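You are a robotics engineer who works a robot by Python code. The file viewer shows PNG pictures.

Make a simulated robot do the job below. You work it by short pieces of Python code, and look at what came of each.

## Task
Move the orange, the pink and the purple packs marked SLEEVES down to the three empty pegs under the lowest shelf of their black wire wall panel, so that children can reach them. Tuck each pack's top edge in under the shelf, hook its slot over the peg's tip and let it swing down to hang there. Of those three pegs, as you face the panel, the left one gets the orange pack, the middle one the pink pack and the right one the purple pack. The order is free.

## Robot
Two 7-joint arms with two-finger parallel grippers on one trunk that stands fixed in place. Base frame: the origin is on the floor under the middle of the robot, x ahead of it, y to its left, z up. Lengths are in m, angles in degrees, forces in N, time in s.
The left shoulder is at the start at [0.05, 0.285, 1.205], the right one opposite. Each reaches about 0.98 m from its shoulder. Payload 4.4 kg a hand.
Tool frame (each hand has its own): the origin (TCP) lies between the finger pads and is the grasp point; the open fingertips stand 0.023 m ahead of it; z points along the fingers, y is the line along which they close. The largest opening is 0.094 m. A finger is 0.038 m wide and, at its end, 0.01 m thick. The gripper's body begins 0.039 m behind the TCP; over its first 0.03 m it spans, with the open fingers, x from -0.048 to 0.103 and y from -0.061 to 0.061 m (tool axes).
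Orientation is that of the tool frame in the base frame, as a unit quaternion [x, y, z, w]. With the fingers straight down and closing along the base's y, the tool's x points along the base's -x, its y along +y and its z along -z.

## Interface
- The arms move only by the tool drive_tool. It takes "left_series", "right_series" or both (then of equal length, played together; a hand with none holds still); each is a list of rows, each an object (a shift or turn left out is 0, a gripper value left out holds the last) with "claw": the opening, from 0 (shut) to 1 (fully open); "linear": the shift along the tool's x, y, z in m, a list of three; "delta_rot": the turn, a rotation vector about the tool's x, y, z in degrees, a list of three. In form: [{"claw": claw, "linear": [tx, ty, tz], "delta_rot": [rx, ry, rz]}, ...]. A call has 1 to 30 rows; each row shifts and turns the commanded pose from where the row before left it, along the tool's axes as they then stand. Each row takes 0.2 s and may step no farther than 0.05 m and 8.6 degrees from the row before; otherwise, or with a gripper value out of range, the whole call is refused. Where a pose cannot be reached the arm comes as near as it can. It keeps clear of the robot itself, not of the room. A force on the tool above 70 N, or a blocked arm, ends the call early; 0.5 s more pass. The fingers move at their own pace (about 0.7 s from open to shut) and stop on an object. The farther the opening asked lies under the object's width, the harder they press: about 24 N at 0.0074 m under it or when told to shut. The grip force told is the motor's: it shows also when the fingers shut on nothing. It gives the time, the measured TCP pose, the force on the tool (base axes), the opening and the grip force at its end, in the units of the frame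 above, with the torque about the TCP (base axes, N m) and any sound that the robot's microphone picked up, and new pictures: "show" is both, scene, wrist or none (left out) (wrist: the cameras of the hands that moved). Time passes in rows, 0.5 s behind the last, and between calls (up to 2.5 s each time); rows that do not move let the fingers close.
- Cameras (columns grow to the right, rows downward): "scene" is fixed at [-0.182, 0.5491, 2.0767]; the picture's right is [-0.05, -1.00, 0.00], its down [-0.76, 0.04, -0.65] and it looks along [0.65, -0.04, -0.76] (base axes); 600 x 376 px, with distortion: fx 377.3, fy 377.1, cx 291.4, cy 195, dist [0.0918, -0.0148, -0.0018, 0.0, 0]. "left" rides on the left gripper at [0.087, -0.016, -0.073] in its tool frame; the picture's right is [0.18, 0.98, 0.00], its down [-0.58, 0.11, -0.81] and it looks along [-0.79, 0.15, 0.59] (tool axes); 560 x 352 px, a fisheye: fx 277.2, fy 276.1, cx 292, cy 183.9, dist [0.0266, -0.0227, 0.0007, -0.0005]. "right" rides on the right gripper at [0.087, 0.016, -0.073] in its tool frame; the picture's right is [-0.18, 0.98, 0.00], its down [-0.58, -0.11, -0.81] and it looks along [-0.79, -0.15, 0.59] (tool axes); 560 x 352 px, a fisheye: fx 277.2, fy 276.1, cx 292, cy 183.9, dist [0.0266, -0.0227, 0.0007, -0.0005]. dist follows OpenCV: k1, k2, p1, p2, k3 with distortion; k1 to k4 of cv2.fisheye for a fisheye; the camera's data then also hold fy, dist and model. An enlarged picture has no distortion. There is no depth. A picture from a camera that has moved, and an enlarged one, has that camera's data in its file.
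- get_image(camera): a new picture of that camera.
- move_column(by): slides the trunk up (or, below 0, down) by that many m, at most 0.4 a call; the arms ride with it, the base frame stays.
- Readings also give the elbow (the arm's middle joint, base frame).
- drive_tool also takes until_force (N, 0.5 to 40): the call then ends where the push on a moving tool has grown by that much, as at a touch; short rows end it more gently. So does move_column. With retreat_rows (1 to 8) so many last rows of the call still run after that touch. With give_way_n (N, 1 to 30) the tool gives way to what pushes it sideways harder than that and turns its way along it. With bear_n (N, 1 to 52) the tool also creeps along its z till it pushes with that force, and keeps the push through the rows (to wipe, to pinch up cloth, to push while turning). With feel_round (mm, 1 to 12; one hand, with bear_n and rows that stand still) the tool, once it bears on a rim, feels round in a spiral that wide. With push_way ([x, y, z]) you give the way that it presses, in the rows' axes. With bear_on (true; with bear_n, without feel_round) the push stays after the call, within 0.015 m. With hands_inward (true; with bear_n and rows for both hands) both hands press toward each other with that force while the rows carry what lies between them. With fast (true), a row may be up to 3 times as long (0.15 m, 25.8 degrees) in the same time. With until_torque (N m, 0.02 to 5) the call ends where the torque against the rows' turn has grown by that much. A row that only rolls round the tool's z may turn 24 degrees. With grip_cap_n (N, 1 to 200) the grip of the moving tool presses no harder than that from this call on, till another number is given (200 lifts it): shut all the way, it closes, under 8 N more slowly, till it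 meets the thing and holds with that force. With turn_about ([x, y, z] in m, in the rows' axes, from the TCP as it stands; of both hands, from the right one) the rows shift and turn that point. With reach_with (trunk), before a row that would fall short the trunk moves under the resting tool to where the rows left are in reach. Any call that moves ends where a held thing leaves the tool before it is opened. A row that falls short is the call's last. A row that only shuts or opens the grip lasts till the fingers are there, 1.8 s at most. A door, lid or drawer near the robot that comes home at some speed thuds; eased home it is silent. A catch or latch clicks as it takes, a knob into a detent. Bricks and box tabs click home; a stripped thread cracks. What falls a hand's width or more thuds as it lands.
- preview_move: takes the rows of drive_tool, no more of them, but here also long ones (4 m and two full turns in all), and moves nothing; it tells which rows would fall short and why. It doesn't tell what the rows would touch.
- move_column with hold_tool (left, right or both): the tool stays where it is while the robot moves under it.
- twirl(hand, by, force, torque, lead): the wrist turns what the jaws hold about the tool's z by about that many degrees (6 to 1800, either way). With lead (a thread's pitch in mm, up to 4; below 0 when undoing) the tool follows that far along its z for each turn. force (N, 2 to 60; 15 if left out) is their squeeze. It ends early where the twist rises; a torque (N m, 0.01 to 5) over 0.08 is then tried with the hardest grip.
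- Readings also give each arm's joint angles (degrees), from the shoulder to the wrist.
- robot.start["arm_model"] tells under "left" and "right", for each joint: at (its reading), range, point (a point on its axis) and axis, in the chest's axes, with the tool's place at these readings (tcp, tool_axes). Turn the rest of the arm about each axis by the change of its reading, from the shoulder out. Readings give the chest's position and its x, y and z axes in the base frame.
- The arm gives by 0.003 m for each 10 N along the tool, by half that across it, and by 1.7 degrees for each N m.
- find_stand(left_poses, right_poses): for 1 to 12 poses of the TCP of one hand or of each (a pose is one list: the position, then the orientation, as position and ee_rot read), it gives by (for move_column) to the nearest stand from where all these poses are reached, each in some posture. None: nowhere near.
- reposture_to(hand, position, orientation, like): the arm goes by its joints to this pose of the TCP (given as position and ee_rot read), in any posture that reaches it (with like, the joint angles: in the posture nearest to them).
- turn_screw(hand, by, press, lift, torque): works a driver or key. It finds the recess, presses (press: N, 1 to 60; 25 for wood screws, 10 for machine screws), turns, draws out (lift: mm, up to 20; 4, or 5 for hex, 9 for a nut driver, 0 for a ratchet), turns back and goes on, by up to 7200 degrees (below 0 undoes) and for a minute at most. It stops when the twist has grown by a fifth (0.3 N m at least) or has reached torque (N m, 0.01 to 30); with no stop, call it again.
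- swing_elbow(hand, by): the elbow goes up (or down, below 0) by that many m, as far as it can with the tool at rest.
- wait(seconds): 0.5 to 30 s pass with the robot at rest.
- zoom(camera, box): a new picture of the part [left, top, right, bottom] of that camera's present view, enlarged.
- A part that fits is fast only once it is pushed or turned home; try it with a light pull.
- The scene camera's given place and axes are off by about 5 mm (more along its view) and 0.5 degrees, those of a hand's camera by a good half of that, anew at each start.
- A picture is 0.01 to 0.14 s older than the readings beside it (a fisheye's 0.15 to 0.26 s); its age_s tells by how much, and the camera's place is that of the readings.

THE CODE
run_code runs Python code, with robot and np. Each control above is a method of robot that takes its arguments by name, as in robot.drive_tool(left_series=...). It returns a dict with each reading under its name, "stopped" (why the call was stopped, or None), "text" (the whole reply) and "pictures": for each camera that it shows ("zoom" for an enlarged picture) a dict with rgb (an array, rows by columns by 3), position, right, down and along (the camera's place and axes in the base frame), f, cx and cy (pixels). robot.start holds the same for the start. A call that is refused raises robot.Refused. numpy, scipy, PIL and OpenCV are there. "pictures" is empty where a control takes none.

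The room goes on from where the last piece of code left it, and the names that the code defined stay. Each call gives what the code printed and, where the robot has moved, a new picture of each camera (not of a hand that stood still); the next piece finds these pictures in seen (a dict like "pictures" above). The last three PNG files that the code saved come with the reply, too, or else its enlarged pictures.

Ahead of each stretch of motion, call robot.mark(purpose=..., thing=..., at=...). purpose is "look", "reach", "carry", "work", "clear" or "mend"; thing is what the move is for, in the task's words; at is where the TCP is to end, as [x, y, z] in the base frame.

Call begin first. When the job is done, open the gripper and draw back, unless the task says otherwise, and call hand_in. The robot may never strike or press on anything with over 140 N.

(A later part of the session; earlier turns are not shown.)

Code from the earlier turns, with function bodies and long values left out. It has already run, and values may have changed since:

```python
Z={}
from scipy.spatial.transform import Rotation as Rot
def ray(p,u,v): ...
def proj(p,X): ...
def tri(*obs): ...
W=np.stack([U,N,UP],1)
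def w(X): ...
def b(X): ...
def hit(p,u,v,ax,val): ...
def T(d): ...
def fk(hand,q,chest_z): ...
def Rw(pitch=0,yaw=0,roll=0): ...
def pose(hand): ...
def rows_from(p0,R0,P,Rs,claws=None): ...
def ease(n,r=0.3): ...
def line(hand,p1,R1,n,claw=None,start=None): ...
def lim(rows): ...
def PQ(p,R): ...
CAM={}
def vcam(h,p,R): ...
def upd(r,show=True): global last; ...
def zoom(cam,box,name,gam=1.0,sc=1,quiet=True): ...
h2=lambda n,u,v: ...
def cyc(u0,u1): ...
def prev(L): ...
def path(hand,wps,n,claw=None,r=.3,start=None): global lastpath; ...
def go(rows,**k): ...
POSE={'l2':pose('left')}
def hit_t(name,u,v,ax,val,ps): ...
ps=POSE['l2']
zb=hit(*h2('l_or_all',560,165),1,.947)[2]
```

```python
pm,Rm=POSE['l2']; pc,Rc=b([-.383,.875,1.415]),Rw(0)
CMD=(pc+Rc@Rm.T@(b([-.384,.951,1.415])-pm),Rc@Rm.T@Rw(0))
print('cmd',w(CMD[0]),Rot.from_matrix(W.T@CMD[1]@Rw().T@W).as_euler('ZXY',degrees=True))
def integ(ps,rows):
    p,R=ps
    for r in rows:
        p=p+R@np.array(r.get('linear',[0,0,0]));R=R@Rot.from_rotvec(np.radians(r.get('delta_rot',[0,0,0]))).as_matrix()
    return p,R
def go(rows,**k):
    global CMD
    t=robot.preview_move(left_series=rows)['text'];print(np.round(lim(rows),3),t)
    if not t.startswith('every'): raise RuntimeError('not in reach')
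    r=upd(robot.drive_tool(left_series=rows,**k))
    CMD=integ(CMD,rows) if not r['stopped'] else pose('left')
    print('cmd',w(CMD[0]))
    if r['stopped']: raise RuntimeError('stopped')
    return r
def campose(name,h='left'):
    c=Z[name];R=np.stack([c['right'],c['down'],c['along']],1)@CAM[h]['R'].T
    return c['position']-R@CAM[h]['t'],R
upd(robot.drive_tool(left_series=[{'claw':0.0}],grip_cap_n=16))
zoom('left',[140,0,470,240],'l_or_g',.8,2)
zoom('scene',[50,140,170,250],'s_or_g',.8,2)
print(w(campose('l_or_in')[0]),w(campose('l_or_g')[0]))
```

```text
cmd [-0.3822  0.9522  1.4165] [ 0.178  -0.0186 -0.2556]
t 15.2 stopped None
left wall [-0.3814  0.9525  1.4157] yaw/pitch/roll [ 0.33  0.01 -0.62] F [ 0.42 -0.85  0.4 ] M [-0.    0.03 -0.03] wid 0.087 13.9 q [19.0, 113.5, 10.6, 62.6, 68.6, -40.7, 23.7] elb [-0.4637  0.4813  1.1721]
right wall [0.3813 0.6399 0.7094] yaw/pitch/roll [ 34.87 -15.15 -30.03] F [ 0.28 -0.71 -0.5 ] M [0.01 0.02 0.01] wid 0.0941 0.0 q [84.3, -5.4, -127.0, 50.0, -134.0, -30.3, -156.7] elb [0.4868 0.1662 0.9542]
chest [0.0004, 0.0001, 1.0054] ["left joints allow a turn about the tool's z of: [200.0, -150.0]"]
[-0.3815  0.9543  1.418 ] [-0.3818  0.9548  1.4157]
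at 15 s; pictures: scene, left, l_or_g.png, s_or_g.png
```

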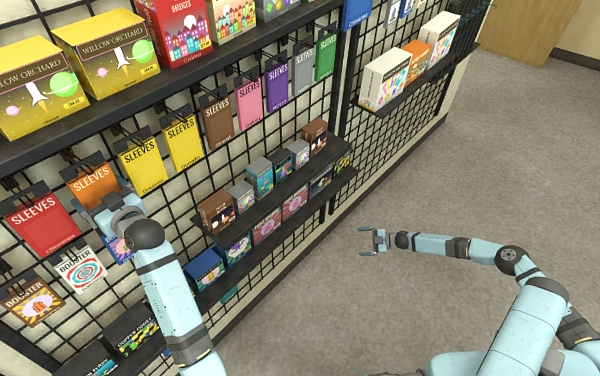

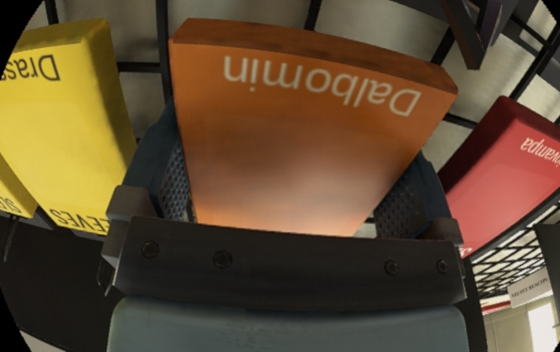

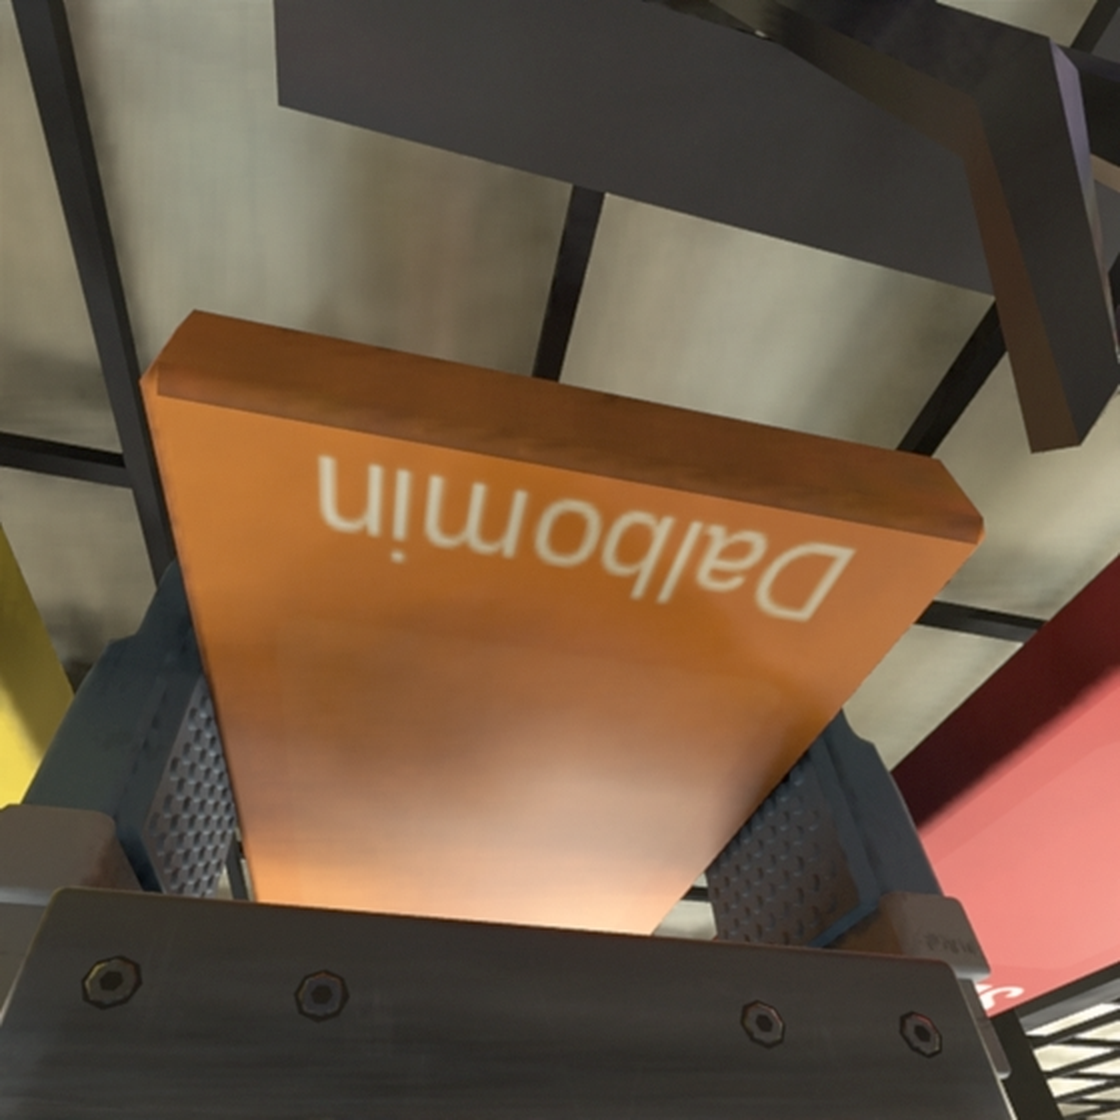

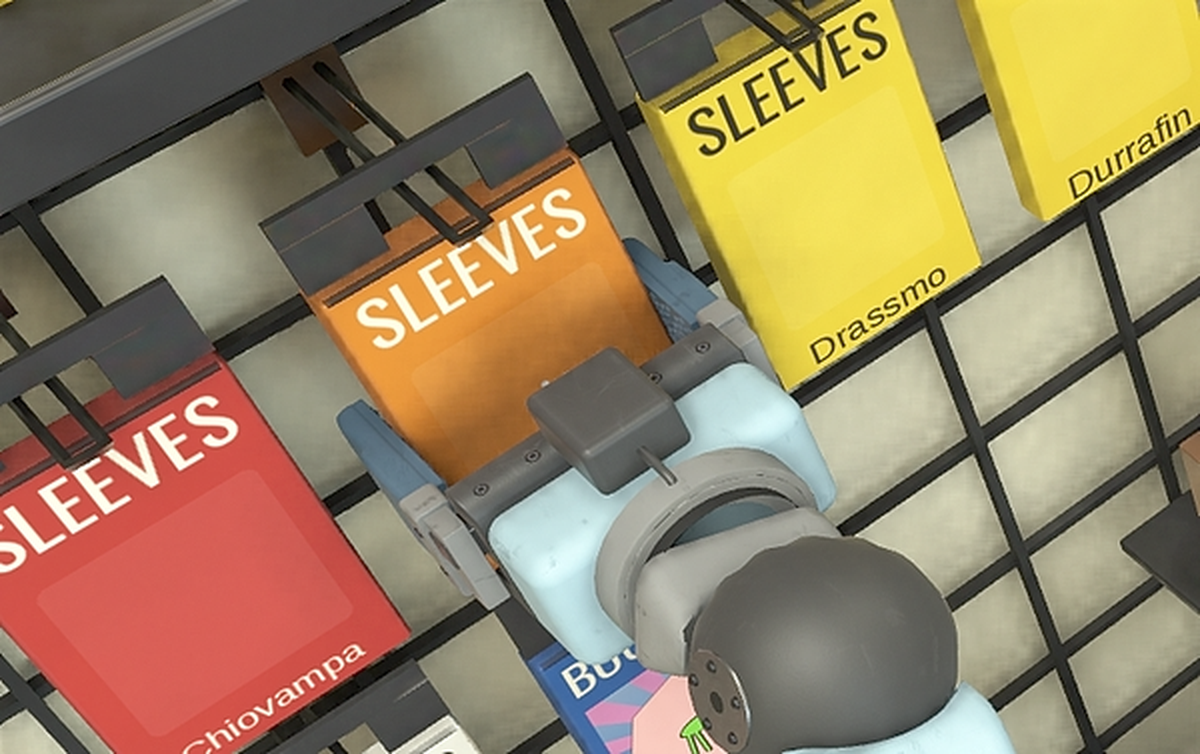

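```python
print('peg3 base',hit(*h2('r_p3',208,512),0,.143),'bend',hit(*h2('r_p3',648,775),0,.143),'tip',hit(*h2('r_p3',701,866),0,.138))
def unhook(u,z0,n0):
    off=[(-.001,.003),(-.004,.007),(-.011,.010),(-.020,.011),(-.030,.012),(-.040,.0145),(-.051,.018),(-.064,.021),(-.076,.022),(-.083,.022)]
    P=[b([u,n0+a,z0+c]) for a,c in off]
    return go(rows_from(*CMD,P,[Rw(0)]*len(P)))
robot.mark(purpose='carry',thing='the orange SLEEVES pack',at=b([-.284,.953,.615]).tolist())
unhook(-.383,1.416,.9525)
zoom('left',[140,0,470,240],'l_or_h',.8,2)
zoom('scene',[50,140,190,270],'s_or_h',.8,2)
```

```text
peg3 base [0.143  1.0225 0.721 ] bend [0.143  0.9184 0.7203] tip [0.138  0.9093 0.7274]
[0.013 0.312] every row is in reach
t 17.7 stopped None
left wall [-0.3847  0.8688  1.4373] yaw/pitch/roll [-0.28  0.    0.  ] F [ 0.35  0.35 -0.7 ] M [ 0.01 -0.02  0.  ] wid 0.0869 13.5 q [36.4, 113.0, 4.6, 74.9, 64.7, -51.4, 24.7] elb [-0.4974  0.4521  1.1507]
right wall [0.3813 0.6399 0.7094] yaw/pitch/roll [ 34.87 -15.15 -30.03] F [-0.42 -0.42  0.  ] M [-0.01 -0.02 -0.02] wid 0.0941 0.0 q [84.4, -5.4, -127.0, 50.1, -134.0, -30.2, -156.7] elb [0.4873 0.1669 0.9513]
chest [0.001, -0.0009, 1.0042] ["left joints allow a turn about the tool's z of: [200.0, -150.0]"]
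cmd [-0.383   0.8695  1.438 ]
at 18 s; pictures: scene, left, l_or_h.png, s_or_h.png
```

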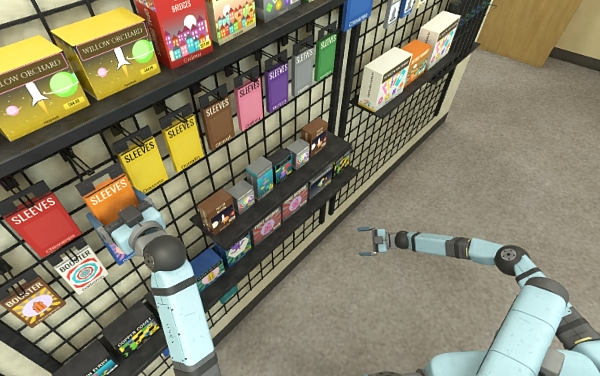

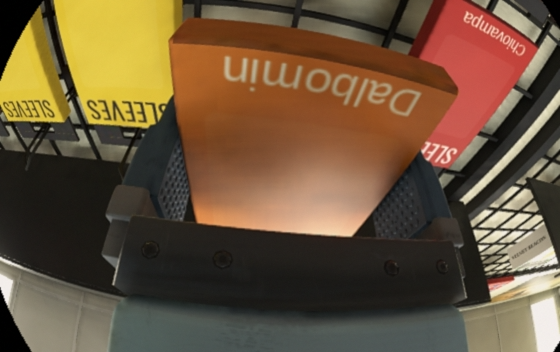

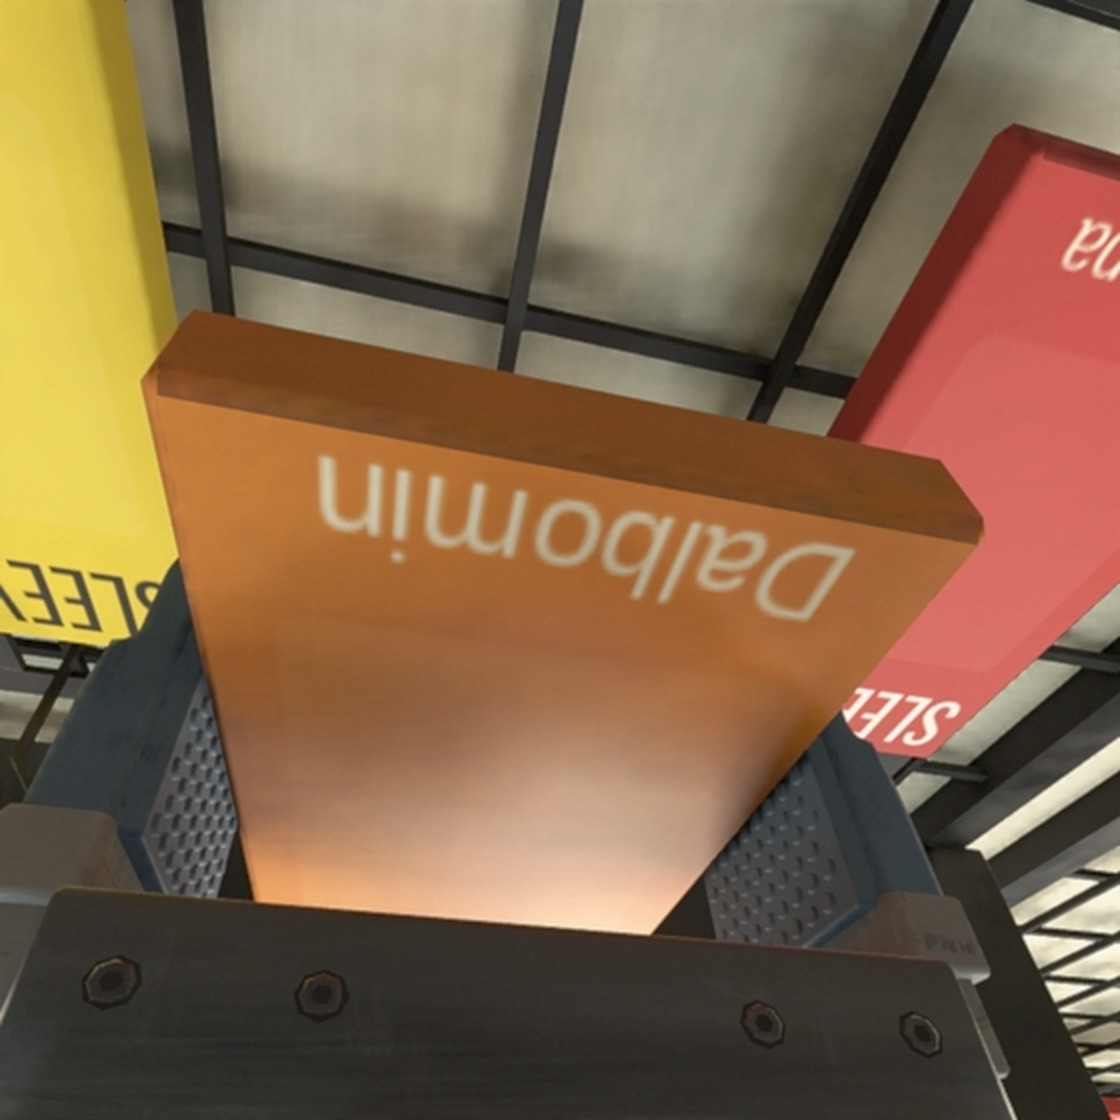

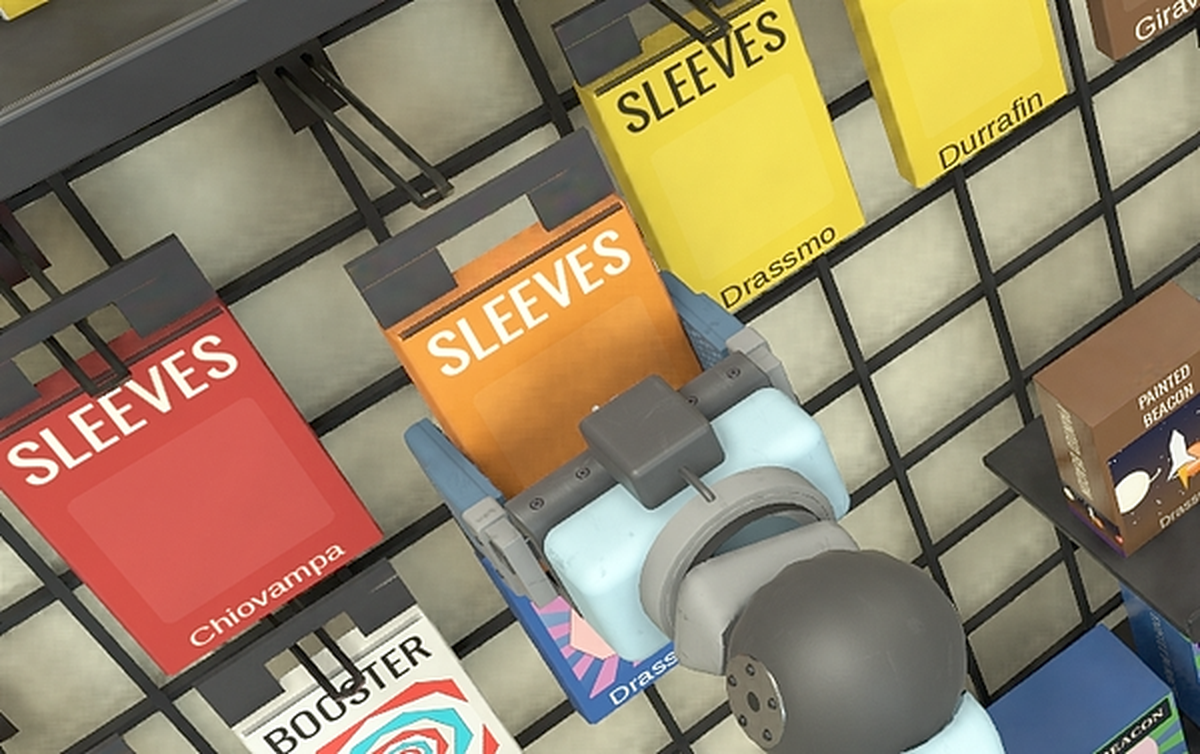

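```python
def slot2tcp(s,pitch,h): return w(b(s)-Rw(pitch)@np.array([-h,0,0]))
BODY=np.array([[x,y,z] for x,z in[(-.118,.004),(-.087,.009),(.058,.009),(-.02,.024),(.02,.024),(.103,-.039),(-.048,-.039),(-.06,-.16)] for y in(-.06,.06)])
OBS={'low':([-.72,.84,.815],[.65,1.05,.858]),'lowbox':([-.72,.885,.85],[.65,1.05,.98]),'mid':([-.18,.84,1.035],[.5,1.05,1.08]),'midbox':([-.18,.885,1.08],[.5,1.05,1.2]),'top':([-.8,.84,1.64],[.5,1.05,1.9]),'boost':([-.75,.905,1.2],[-.34,1.05,1.35])}
def clear(rows,start=None):
    ps=start or CMD;out={k:9 for k in OBS};tr=[]
    for r in rows:
        p1=integ(ps,[r])
        for f in(.25,.5,.75,1):
            X=((ps[0]+BODY@ps[1].T)*(1-f)+(p1[0]+BODY@p1[1].T)*f)@W
            for k,(lo,hi) in OBS.items(): out[k]=min(out[k],np.linalg.norm(np.maximum(0,np.maximum(np.array(lo)-X,X-np.array(hi))),axis=1).min())
        ps=p1;tr.append(w(ps[0]))
    print({k:round(float(v),3) for k,v in out.items()},'min n',np.min(tr,0)[1].round(3),np.round(lim(rows),3))
    return min(out.values())
def carry_rows(u1,h,n=28):
    p0=w(CMD[0]);e=slot2tcp([u1,.885,.732],-20,h)
    return path('left',[([p0[0],.74,1.41],Rw(0)),([(p0[0]+u1)/2,.76,1.05],Rw(-5)),([u1,.72,.75],Rw(-15)),([u1,.70,e[2]],Rw(-20)),(e,Rw(-20))],n,r=.25,start=CMD)
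H=.095
rows=carry_rows(-.284,H);clear(rows);print(lastpath);print(robot.preview_move(left_series=rows)['text'])
```

```text
{'low': 0.042, 'lowbox': 0.097, 'mid': 0.105, 'midbox': 0.143, 'top': 0.084, 'boost': 0.041} min n 0.737 [0.04  1.322]
[[-0.383   0.8652  1.4369]
 [-0.3827  0.8531  1.4319]
 [-0.3814  0.8364  1.4193]
 [-0.3789  0.8193  1.3972]
 [-0.3751  0.8045  1.3675]
 [-0.3706  0.7923  1.3325]
 [-0.3655  0.7825  1.2947]
 [-0.3603  0.7746  1.2564]
 [-0.355   0.7681  1.2177]
 [-0.3497  0.7626  1.179 ]
 [-0.3443  0.7578  1.1402]
 [-0.3389  0.7536  1.1013]
 [-0.3336  0.7499  1.0624]
 [-0.3282  0.7465  1.0234]
 [-0.3229  0.7436  0.9845]
 [-0.3177  0.7412  0.9455]
 [-0.3125  0.7392  0.9065]
 [-0.3074  0.7378  0.8675]
 [-0.3025  0.7374  0.8285]
 [-0.2978  0.7383  0.7895]
 [-0.2933  0.7416  0.7506]
 [-0.2893  0.7492  0.7126]
 [-0.2862  0.7641  0.6791]
 [-0.2846  0.7881  0.6564]
 [-0.2841  0.8141  0.6464]
 [-0.284   0.835   0.6434]
 [-0.284   0.8481  0.6428]
 [-0.284   0.8525  0.6427]]
every row is in reach
at 18 s; pictures: scene
```

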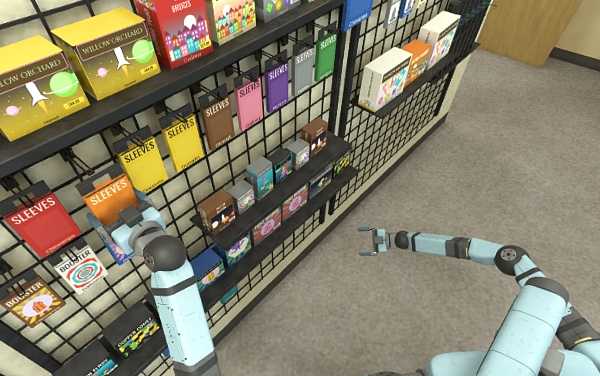

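```python
go(rows)
def look(cam,X,half,name,gam=.6,pts=None):
    c=robot.get_image(camera=cam)['pictures'][cam];u,v=proj(c,b(X))[0];Hh,Ww=c['rgb'].shape[:2]
    return zoom(cam,[max(0,u-half),max(0,v-half),min(Ww,u+half),min(Hh,v+half)],name,gam,2)
POSE['o_pre']=pose('left')
look('right',[-.284,.90,.71],24,'r_o_pre')
zoom('left',[0,20,220,260],'l_o_preR',.6,2)
zoom('left',[370,60,560,280],'l_o_preL',.6,2)
```

```text
[0.04  1.322] every row is in reach
t 23.9 stopped None
left wall [-0.2821  0.8536  0.6431] yaw/pitch/roll [  0.03 -19.91   0.24] F [-1.06  0.49 -0.5 ] M [ 0.01 -0.01  0.01] wid 0.0869 13.4 q [92.8, 95.8, -139.6, 97.7, -23.6, -48.8, 134.5] elb [-0.4827  0.511   0.9876]
right wall [0.3814 0.6399 0.7095] yaw/pitch/roll [ 34.87 -15.15 -30.03] F [ 0.07 -0.07 -0.8 ] M [-0.    0.01  0.02] wid 0.0941 0.1 q [84.4, -5.4, -127.0, 50.1, -134.0, -30.2, -156.6] elb [0.4892 0.1645 0.9541]
chest [0.001, -0.0009, 1.0038] ["left joints allow a turn about the tool's z of: [310.0, -40.0]"]
cmd [-0.284   0.8525  0.6427]
at 24 s; pictures: scene, left, r_o_pre.png, l_o_preR.png, l_o_preL.png
```

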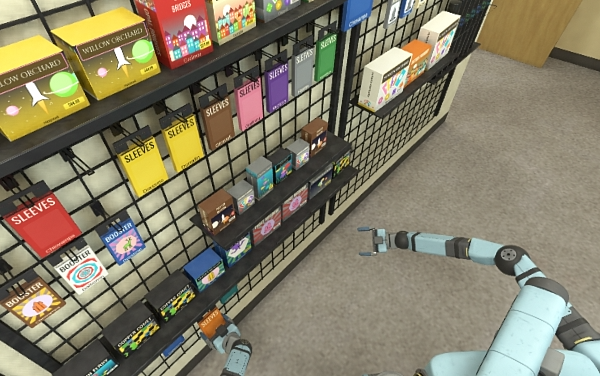

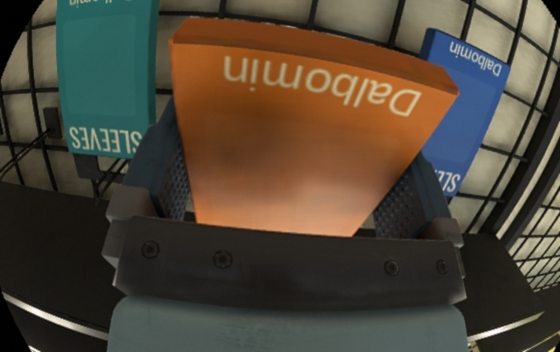

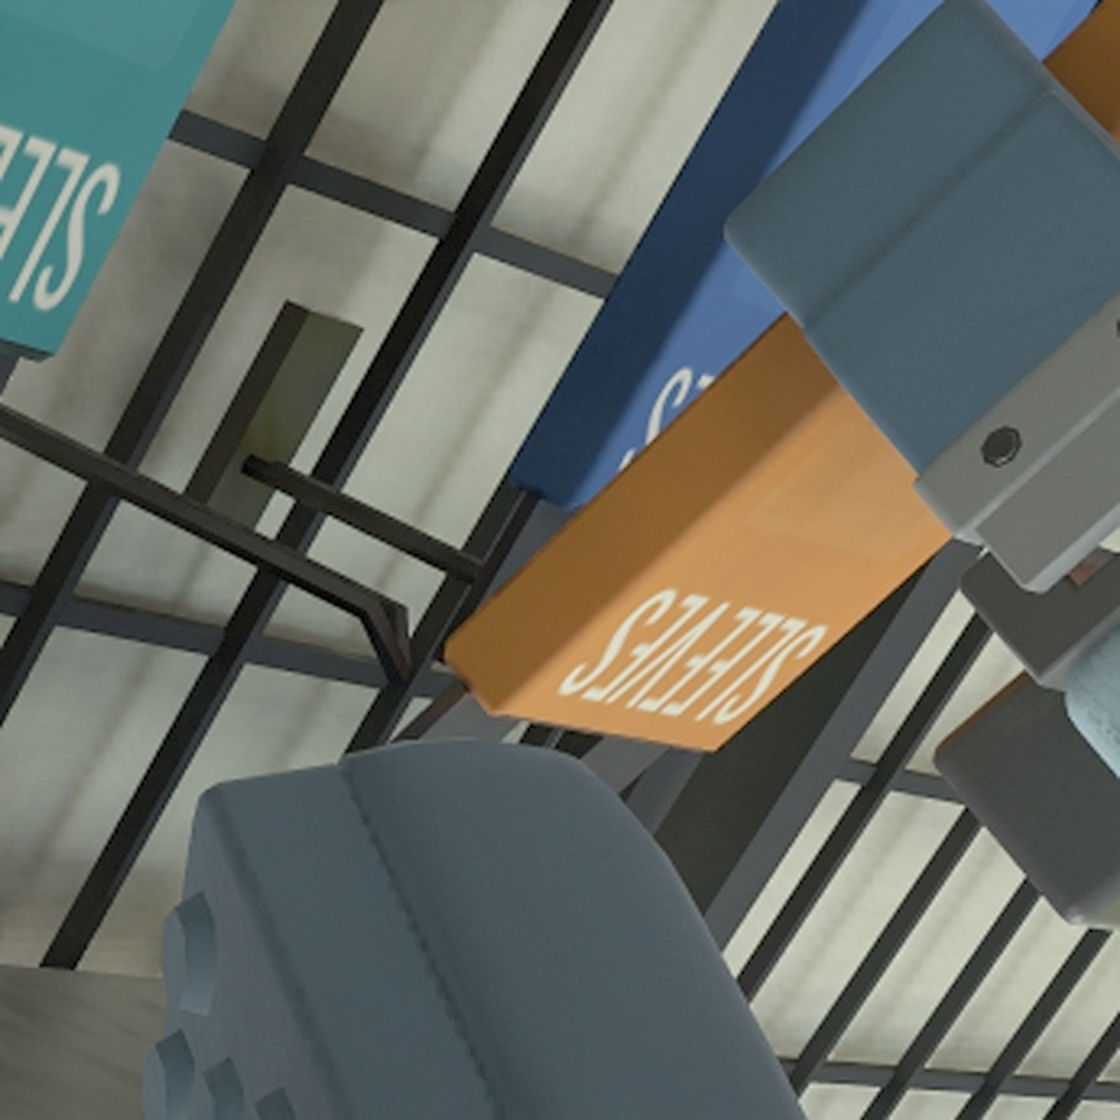

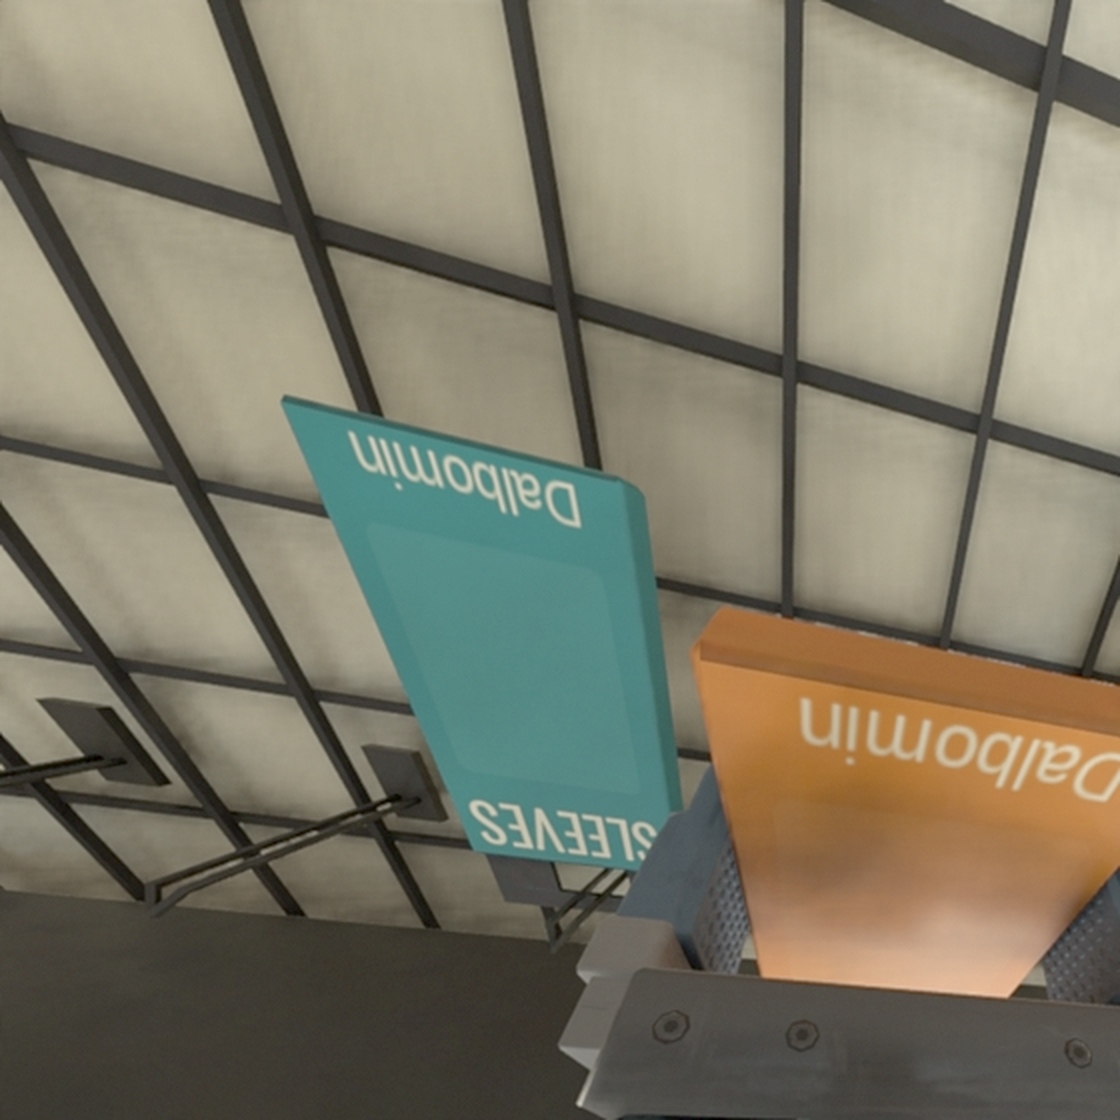

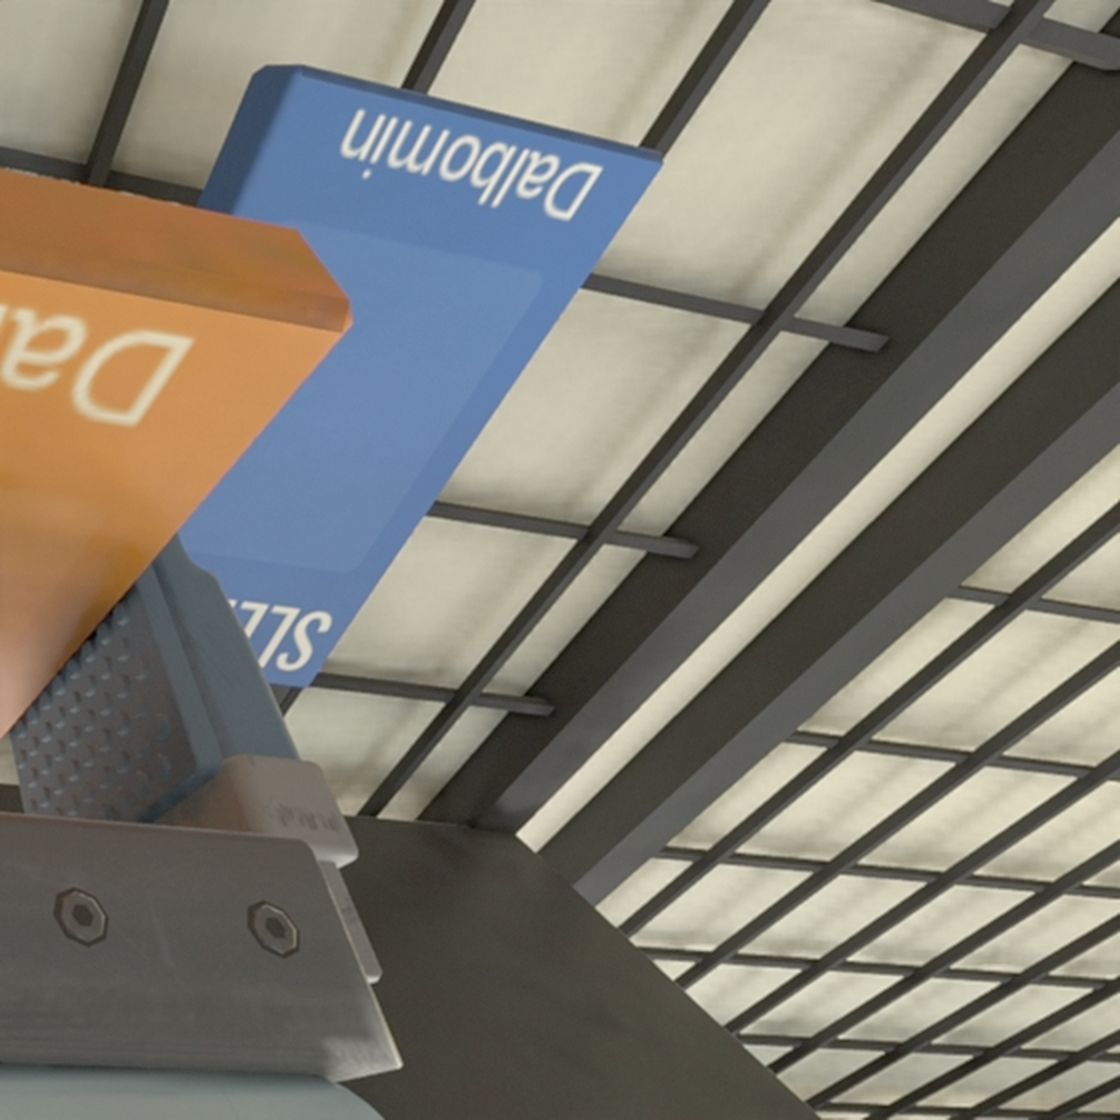

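```python
ps=POSE['o_pre']
print('cam-derived tcp',w(campose('l_o_preR')[0]),w(ps[0]),'right',w(campose('r_o_pre','right')[0]),w(campose('r_p1','right')[0]))
for n in(.944,.947,.950):
    print(n,'teal',[hit(*h2('l_o_preR',*x),1,n) for x in[(281,400),(622,481),(472,850)]],'blue',[hit(*h2('l_o_preL',*x),1,n) for x in[(298,75),(664,158),(308,687)]])
T({'teal tip':(h2('l_o_preR',554,951),h2('r_p1',517,902)),'peg2 tip':(h2('l_o_preR',155,915),h2('r_p1',207,844)),
   'teal BR':(h2('l_o_preR',281,400),h2('r_p1',690,60)),'teal BL':(h2('l_o_preR',622,481),h2('r_p1',846,185)),'teal TR':(h2('l_o_preR',472,850),h2('r_p1',388,727)),
   'blue BR':(h2('l_o_preL',298,75),h2('r_all',936,366)),'blue BL':(h2('l_o_preL',664,158),h2('r_all',981,401)),'blue TL':(h2('l_o_preL',308,687),h2('r_p1',932,879)),
   'plate2 a':(h2('l_o_preR',363,745),h2('r_p3',897,491)),'plate3 a':(h2('l_o_preR',38,699),h2('r_p3',216,277))})
for nm,t,px in[('TRfront',[-.0858,-.0438,-.006],(495,716)),('TLfront',[-.0858,.0438,-.006],(716,752)),('TRback',[-.0858,-.0438,.008],(440,652))]:
    X=w(ps[0]+ps[1]@t);print(nm,'model',X,'seen',hit(*h2('r_o_pre',*px),0,X[0]))
print('tip',hit(*h2('r_o_pre',399,686),0,-.284),'bend',hit(*h2('r_o_pre',368,606),0,-.279))
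```

```text
cam-derived tcp [-0.2825  0.8549  0.6419] [-0.2821  0.8536  0.6431] right [0.3781 0.6392 0.7121] [0.378  0.6392 0.712 ]
0.944 teal [array([-0.0963,  0.944 ,  0.5618]), array([-0.1842,  0.944 ,  0.5621]), array([-0.0948,  0.944 ,  0.7011])] blue [array([-0.3826,  0.944 ,  0.5646]), array([-0.4684,  0.944 ,  0.5645]), array([-0.4672,  0.944 ,  0.7038])]
0.947 teal [array([-0.0935,  0.947 ,  0.5614]), array([-0.1829,  0.947 ,  0.5618]), array([-0.092 ,  0.947 ,  0.7029])] blue [array([-0.3845,  0.947 ,  0.5643]), array([-0.4716,  0.947 ,  0.5641]), array([-0.4703,  0.947 ,  0.7057])]
0.95 teal [array([-0.0908,  0.95  ,  0.5611]), array([-0.1816,  0.95  ,  0.5614]), array([-0.0893,  0.95  ,  0.7048])] blue [array([-0.3863,  0.95  ,  0.564 ]), array([-0.4748,  0.95  ,  0.5638]), array([-0.4735,  0.95  ,  0.7076])]
teal tip [-0.1416  0.91    0.7264] [0.0007, 0.0007]
peg2 tip [-0.0006  0.9099  0.7265] [0.0004, 0.0004]
teal BR [-0.0966  0.9437  0.5622] [0.0004, 0.0004]
teal BL [-0.184   0.9445  0.5624] [0.0003, 0.0003]
teal TR [-0.0969  0.9418  0.6996] [0.0001, 0.0001]
blue BR [-0.3864  0.9503  0.562 ] [0.002, 0.002]
blue BL [-0.4729  0.9483  0.5621] [0.0019, 0.0019]
blue TL [-0.4609  0.9394  0.6992] [0.0016, 0.0016]
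plate2 a [0.011  1.0234 0.6908] [0.0015, 0.0015]
plate3 a [0.151  1.0218 0.6908] [0.0024, 0.0024]
TRfront model [-0.238   0.8772  0.7256] seen [-0.238   0.8733  0.7216]
TLfront model [-0.3256  0.8772  0.726 ] seen [-0.3256  0.8732  0.7205]
TRback model [-0.238   0.8903  0.7209] seen [-0.238   0.8865  0.7173]
tip [-0.284   0.91    0.7288] bend [-0.279   0.9197  0.7202]
at 24 s; pictures: none, as the robot has not moved
```

```python
def slotrows(L,h,claws=None):
    return rows_from(*CMD,[b(slot2tcp(x[:3],x[3],h)) for x in L],[Rw(x[3]) for x in L],claws)
def hook(u,zw,h,dn=0):
    s0=w(CMD[0]+CMD[1]@[-h,0,0])
    L=[(.888,.0095,-20),(.894,.0085,-20),(.901,.0075,-20),(.908,.0065,-20),(.915,.005,-20),(.922,.003,-20),(.929,.0005,-19.5),(.936,-.0015,-18.5),(.941,-.003,-17.5),(.943,-.0035,-17)]
    L=[np.array([u,n+dn,zw+z,a]) for n,z,a in L]
    L[0][[0,2]]=(L[0][[0,2]]+s0[[0,2]])/2
    return go(slotrows(L,h),until_force=5)
hook(-.2825,.722,H)
look('right',[-.284,.93,.71],24,'r_o_hook')
```

```text
[0.009 1.   ] every row is in reach
t 27.2 stopped None
left wall [-0.2839  0.9162  0.6269] yaw/pitch/roll [ -0.15 -17.05  -0.18] F [-0.71  0.71 -0.9 ] M [ 0.01 -0.01  0.  ] wid 0.0869 13.5 q [76.6, 86.9, -127.4, 85.3, -25.7, -46.9, 145.2] elb [-0.4378  0.5578  0.9834]
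right wall [0.3813 0.6399 0.7094] yaw/pitch/roll [ 34.87 -15.15 -30.03] F [-0.14  0.14 -0.4 ] M [ 0.01 -0.01  0.  ] wid 0.0941 0.0 q [84.6, -5.3, -126.9, 50.4, -134.0, -30.1, -156.6] elb [0.4895 0.167  0.9508]
chest [-0.0001, -0.0004, 1.0036] ["left joints allow a turn about the tool's z of: [320.0, -20.0]"]
cmd [-0.2825  0.9152  0.6277]
at 27 s; pictures: scene, left, r_o_hook.png
```

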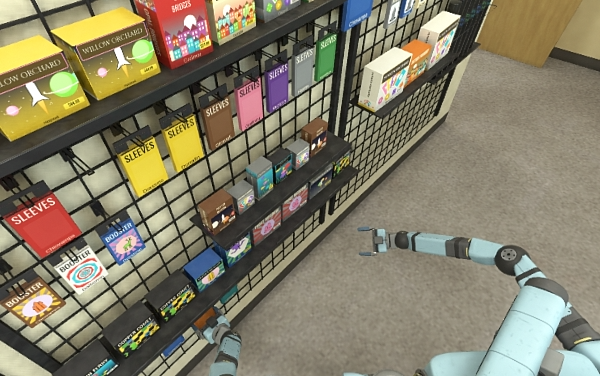

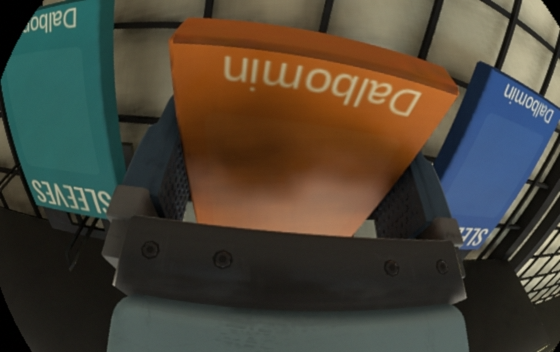

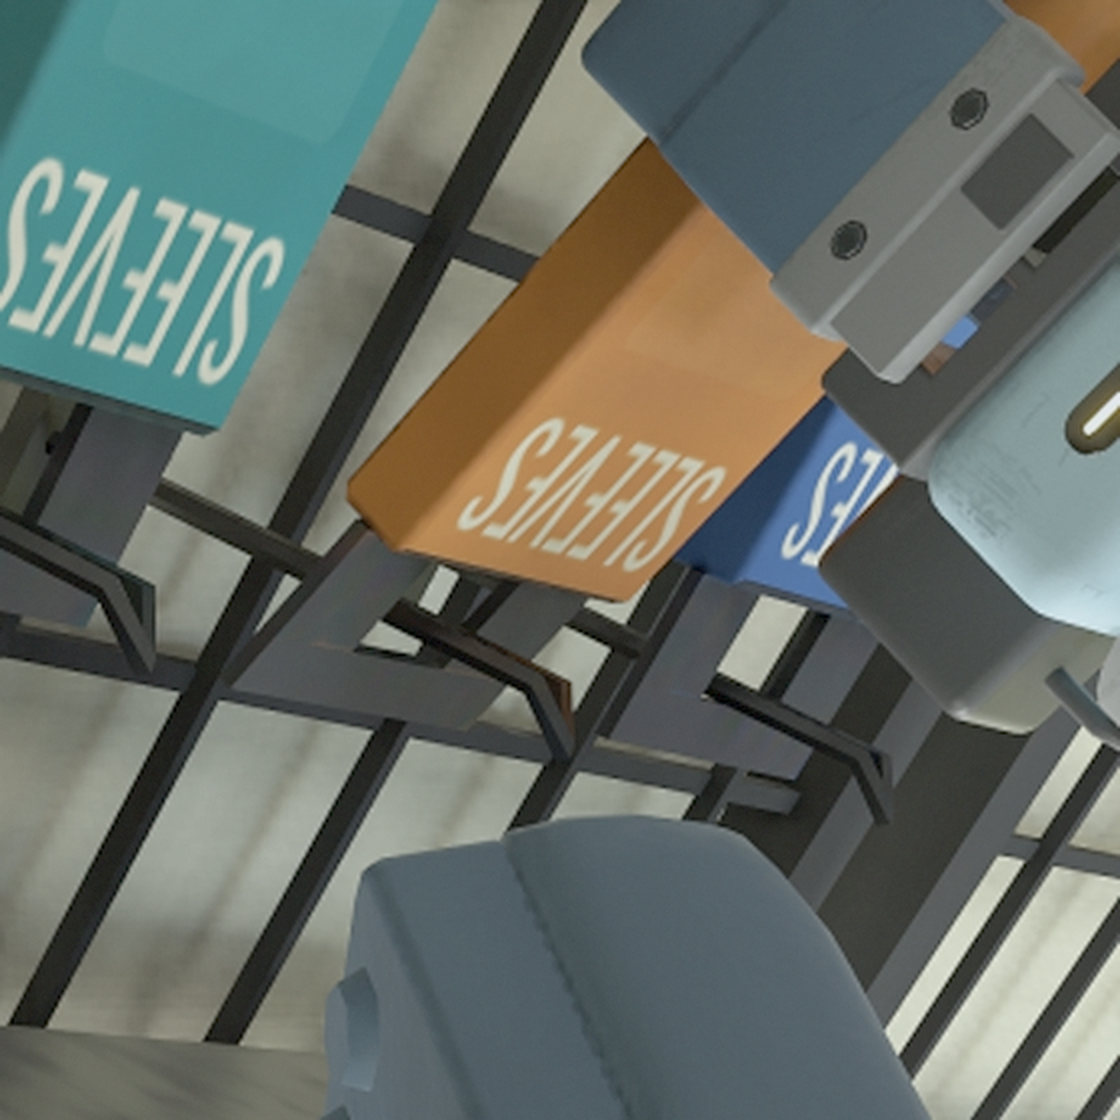

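```python
def settle(drop,h,n1=.956):
    s0=w(CMD[0]+CMD[1]@[-h,0,0]);s=ease(6,.4)
    L=[np.array([s0[0],s0[1]+(n1-s0[1])*k,s0[2]-drop*k**1.6,-17+10*k]) for k in s]
    go(slotrows(L,h))
    go([{'claw':1.0}])
settle(.006,H)
look('right',[-.284,.94,.66],45,'r_o_rel')
```

```text
[0.007 2.322] every row is in reach
t 28.6 stopped None
left wall [-0.2813  0.9443  0.6183] yaw/pitch/roll [ 0.13 -6.39 -0.16] F [-0.49 -0.49  2.1 ] M [ 0.18 -0.06  0.02] wid 0.0869 13.2 q [64.6, 80.4, -120.0, 76.3, -32.8, -55.9, 155.6] elb [-0.4011  0.5798  0.9596]
right wall [0.3811 0.6395 0.7094] yaw/pitch/roll [ 34.87 -15.15 -30.03] F [ 0.07 -1.2   0.1 ] M [ 0.01  0.01 -0.05] wid 0.0941 0.0 q [84.3, -5.4, -126.9, 50.1, -134.1, -30.2, -156.7] elb [0.4895 0.164  0.9536]
chest [0.0001, -0.0014, 1.0051] ["left joints allow a turn about the tool's z of: [330.0, -20.0]"]
cmd [-0.2825  0.9444  0.6182]
Traceback (most recent call last):
  File "code26", line 5, in settle
    go([{'claw':1.0}])
    ~~^^^^^^^^^^^^^^^^
  File "code20", line 11, in go
    t=robot.preview_move(left_series=rows)['text'];print(np.round(lim(rows),3),t)
                                                                  ~~~^^^^^^
  File "code9", line 32, in lim
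    def lim(rows): return max(np.linalg.norm(r['linear']) for r in rows),max(np.linalg.norm(r['delta_rot']) for r in rows)
                          ~~~^^^^^^^^^^^^^^^^^^^^^^^^^^^^^^^^^^^^^^^^^^^
  File "code9", line 32, in <genexpr>
    def lim(rows): return max(np.linalg.norm(r['linear']) for r in rows),max(np.linalg.norm(r['delta_rot']) for r in rows)
                                             ~^^^^^^^^^^
KeyError: 'linear'
at 29 s; pictures: scene, left
```

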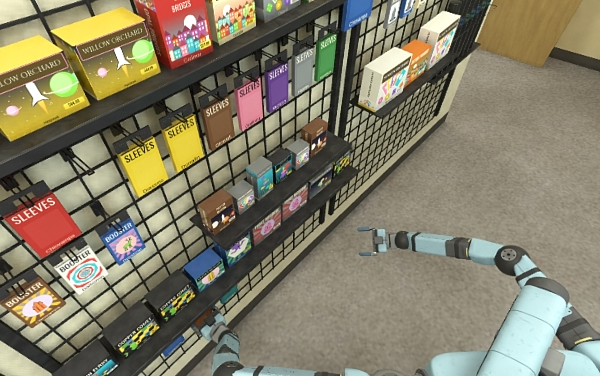

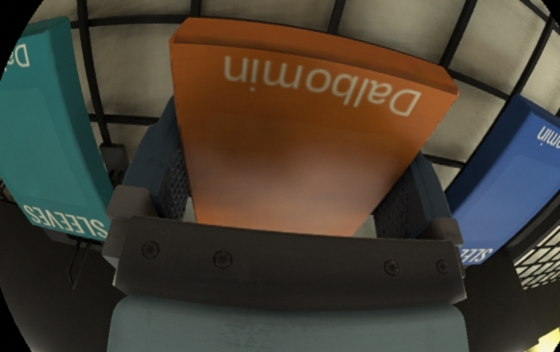

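```python
def lim(rows): return max(np.linalg.norm(r.get('linear',0)) for r in rows),max(np.linalg.norm(r.get('delta_rot',0)) for r in rows)
look('right',[-.284,.94,.71],24,'r_o_set')
robot.mark(purpose='clear',thing='the orange SLEEVES pack',at=CMD[0].tolist())
go([{'claw':1.0}])
look('right',[-.284,.94,.66],45,'r_o_rel')
```

```text
[0. 0.] every row is in reach
t 29.3 stopped None
left wall [-0.2809  0.9443  0.6166] yaw/pitch/roll [ 0.09 -7.16 -0.1 ] F [-0.35 -0.49  1.5 ] M [-0.    0.03 -0.01] wid 0.0938 0.0 q [64.7, 80.4, -120.1, 76.4, -32.5, -55.3, 155.3] elb [-0.4011  0.5798  0.9596]
right wall [0.3814 0.6395 0.7093] yaw/pitch/roll [ 34.87 -15.15 -30.03] F [ 0.64  0.78 -0.1 ] M [-0.03  0.01 -0.04] wid 0.0941 0.0 q [84.4, -5.3, -126.9, 50.1, -134.1, -30.2, -156.7] elb [0.4895 0.164  0.9536]
chest [0.0002, -0.0013, 1.005] ["left joints allow a turn about the tool's z of: [330.0, -20.0]"]
cmd [-0.2825  0.9444  0.6182]
at 30 s; pictures: scene, left, r_o_set.png, r_o_rel.png
```

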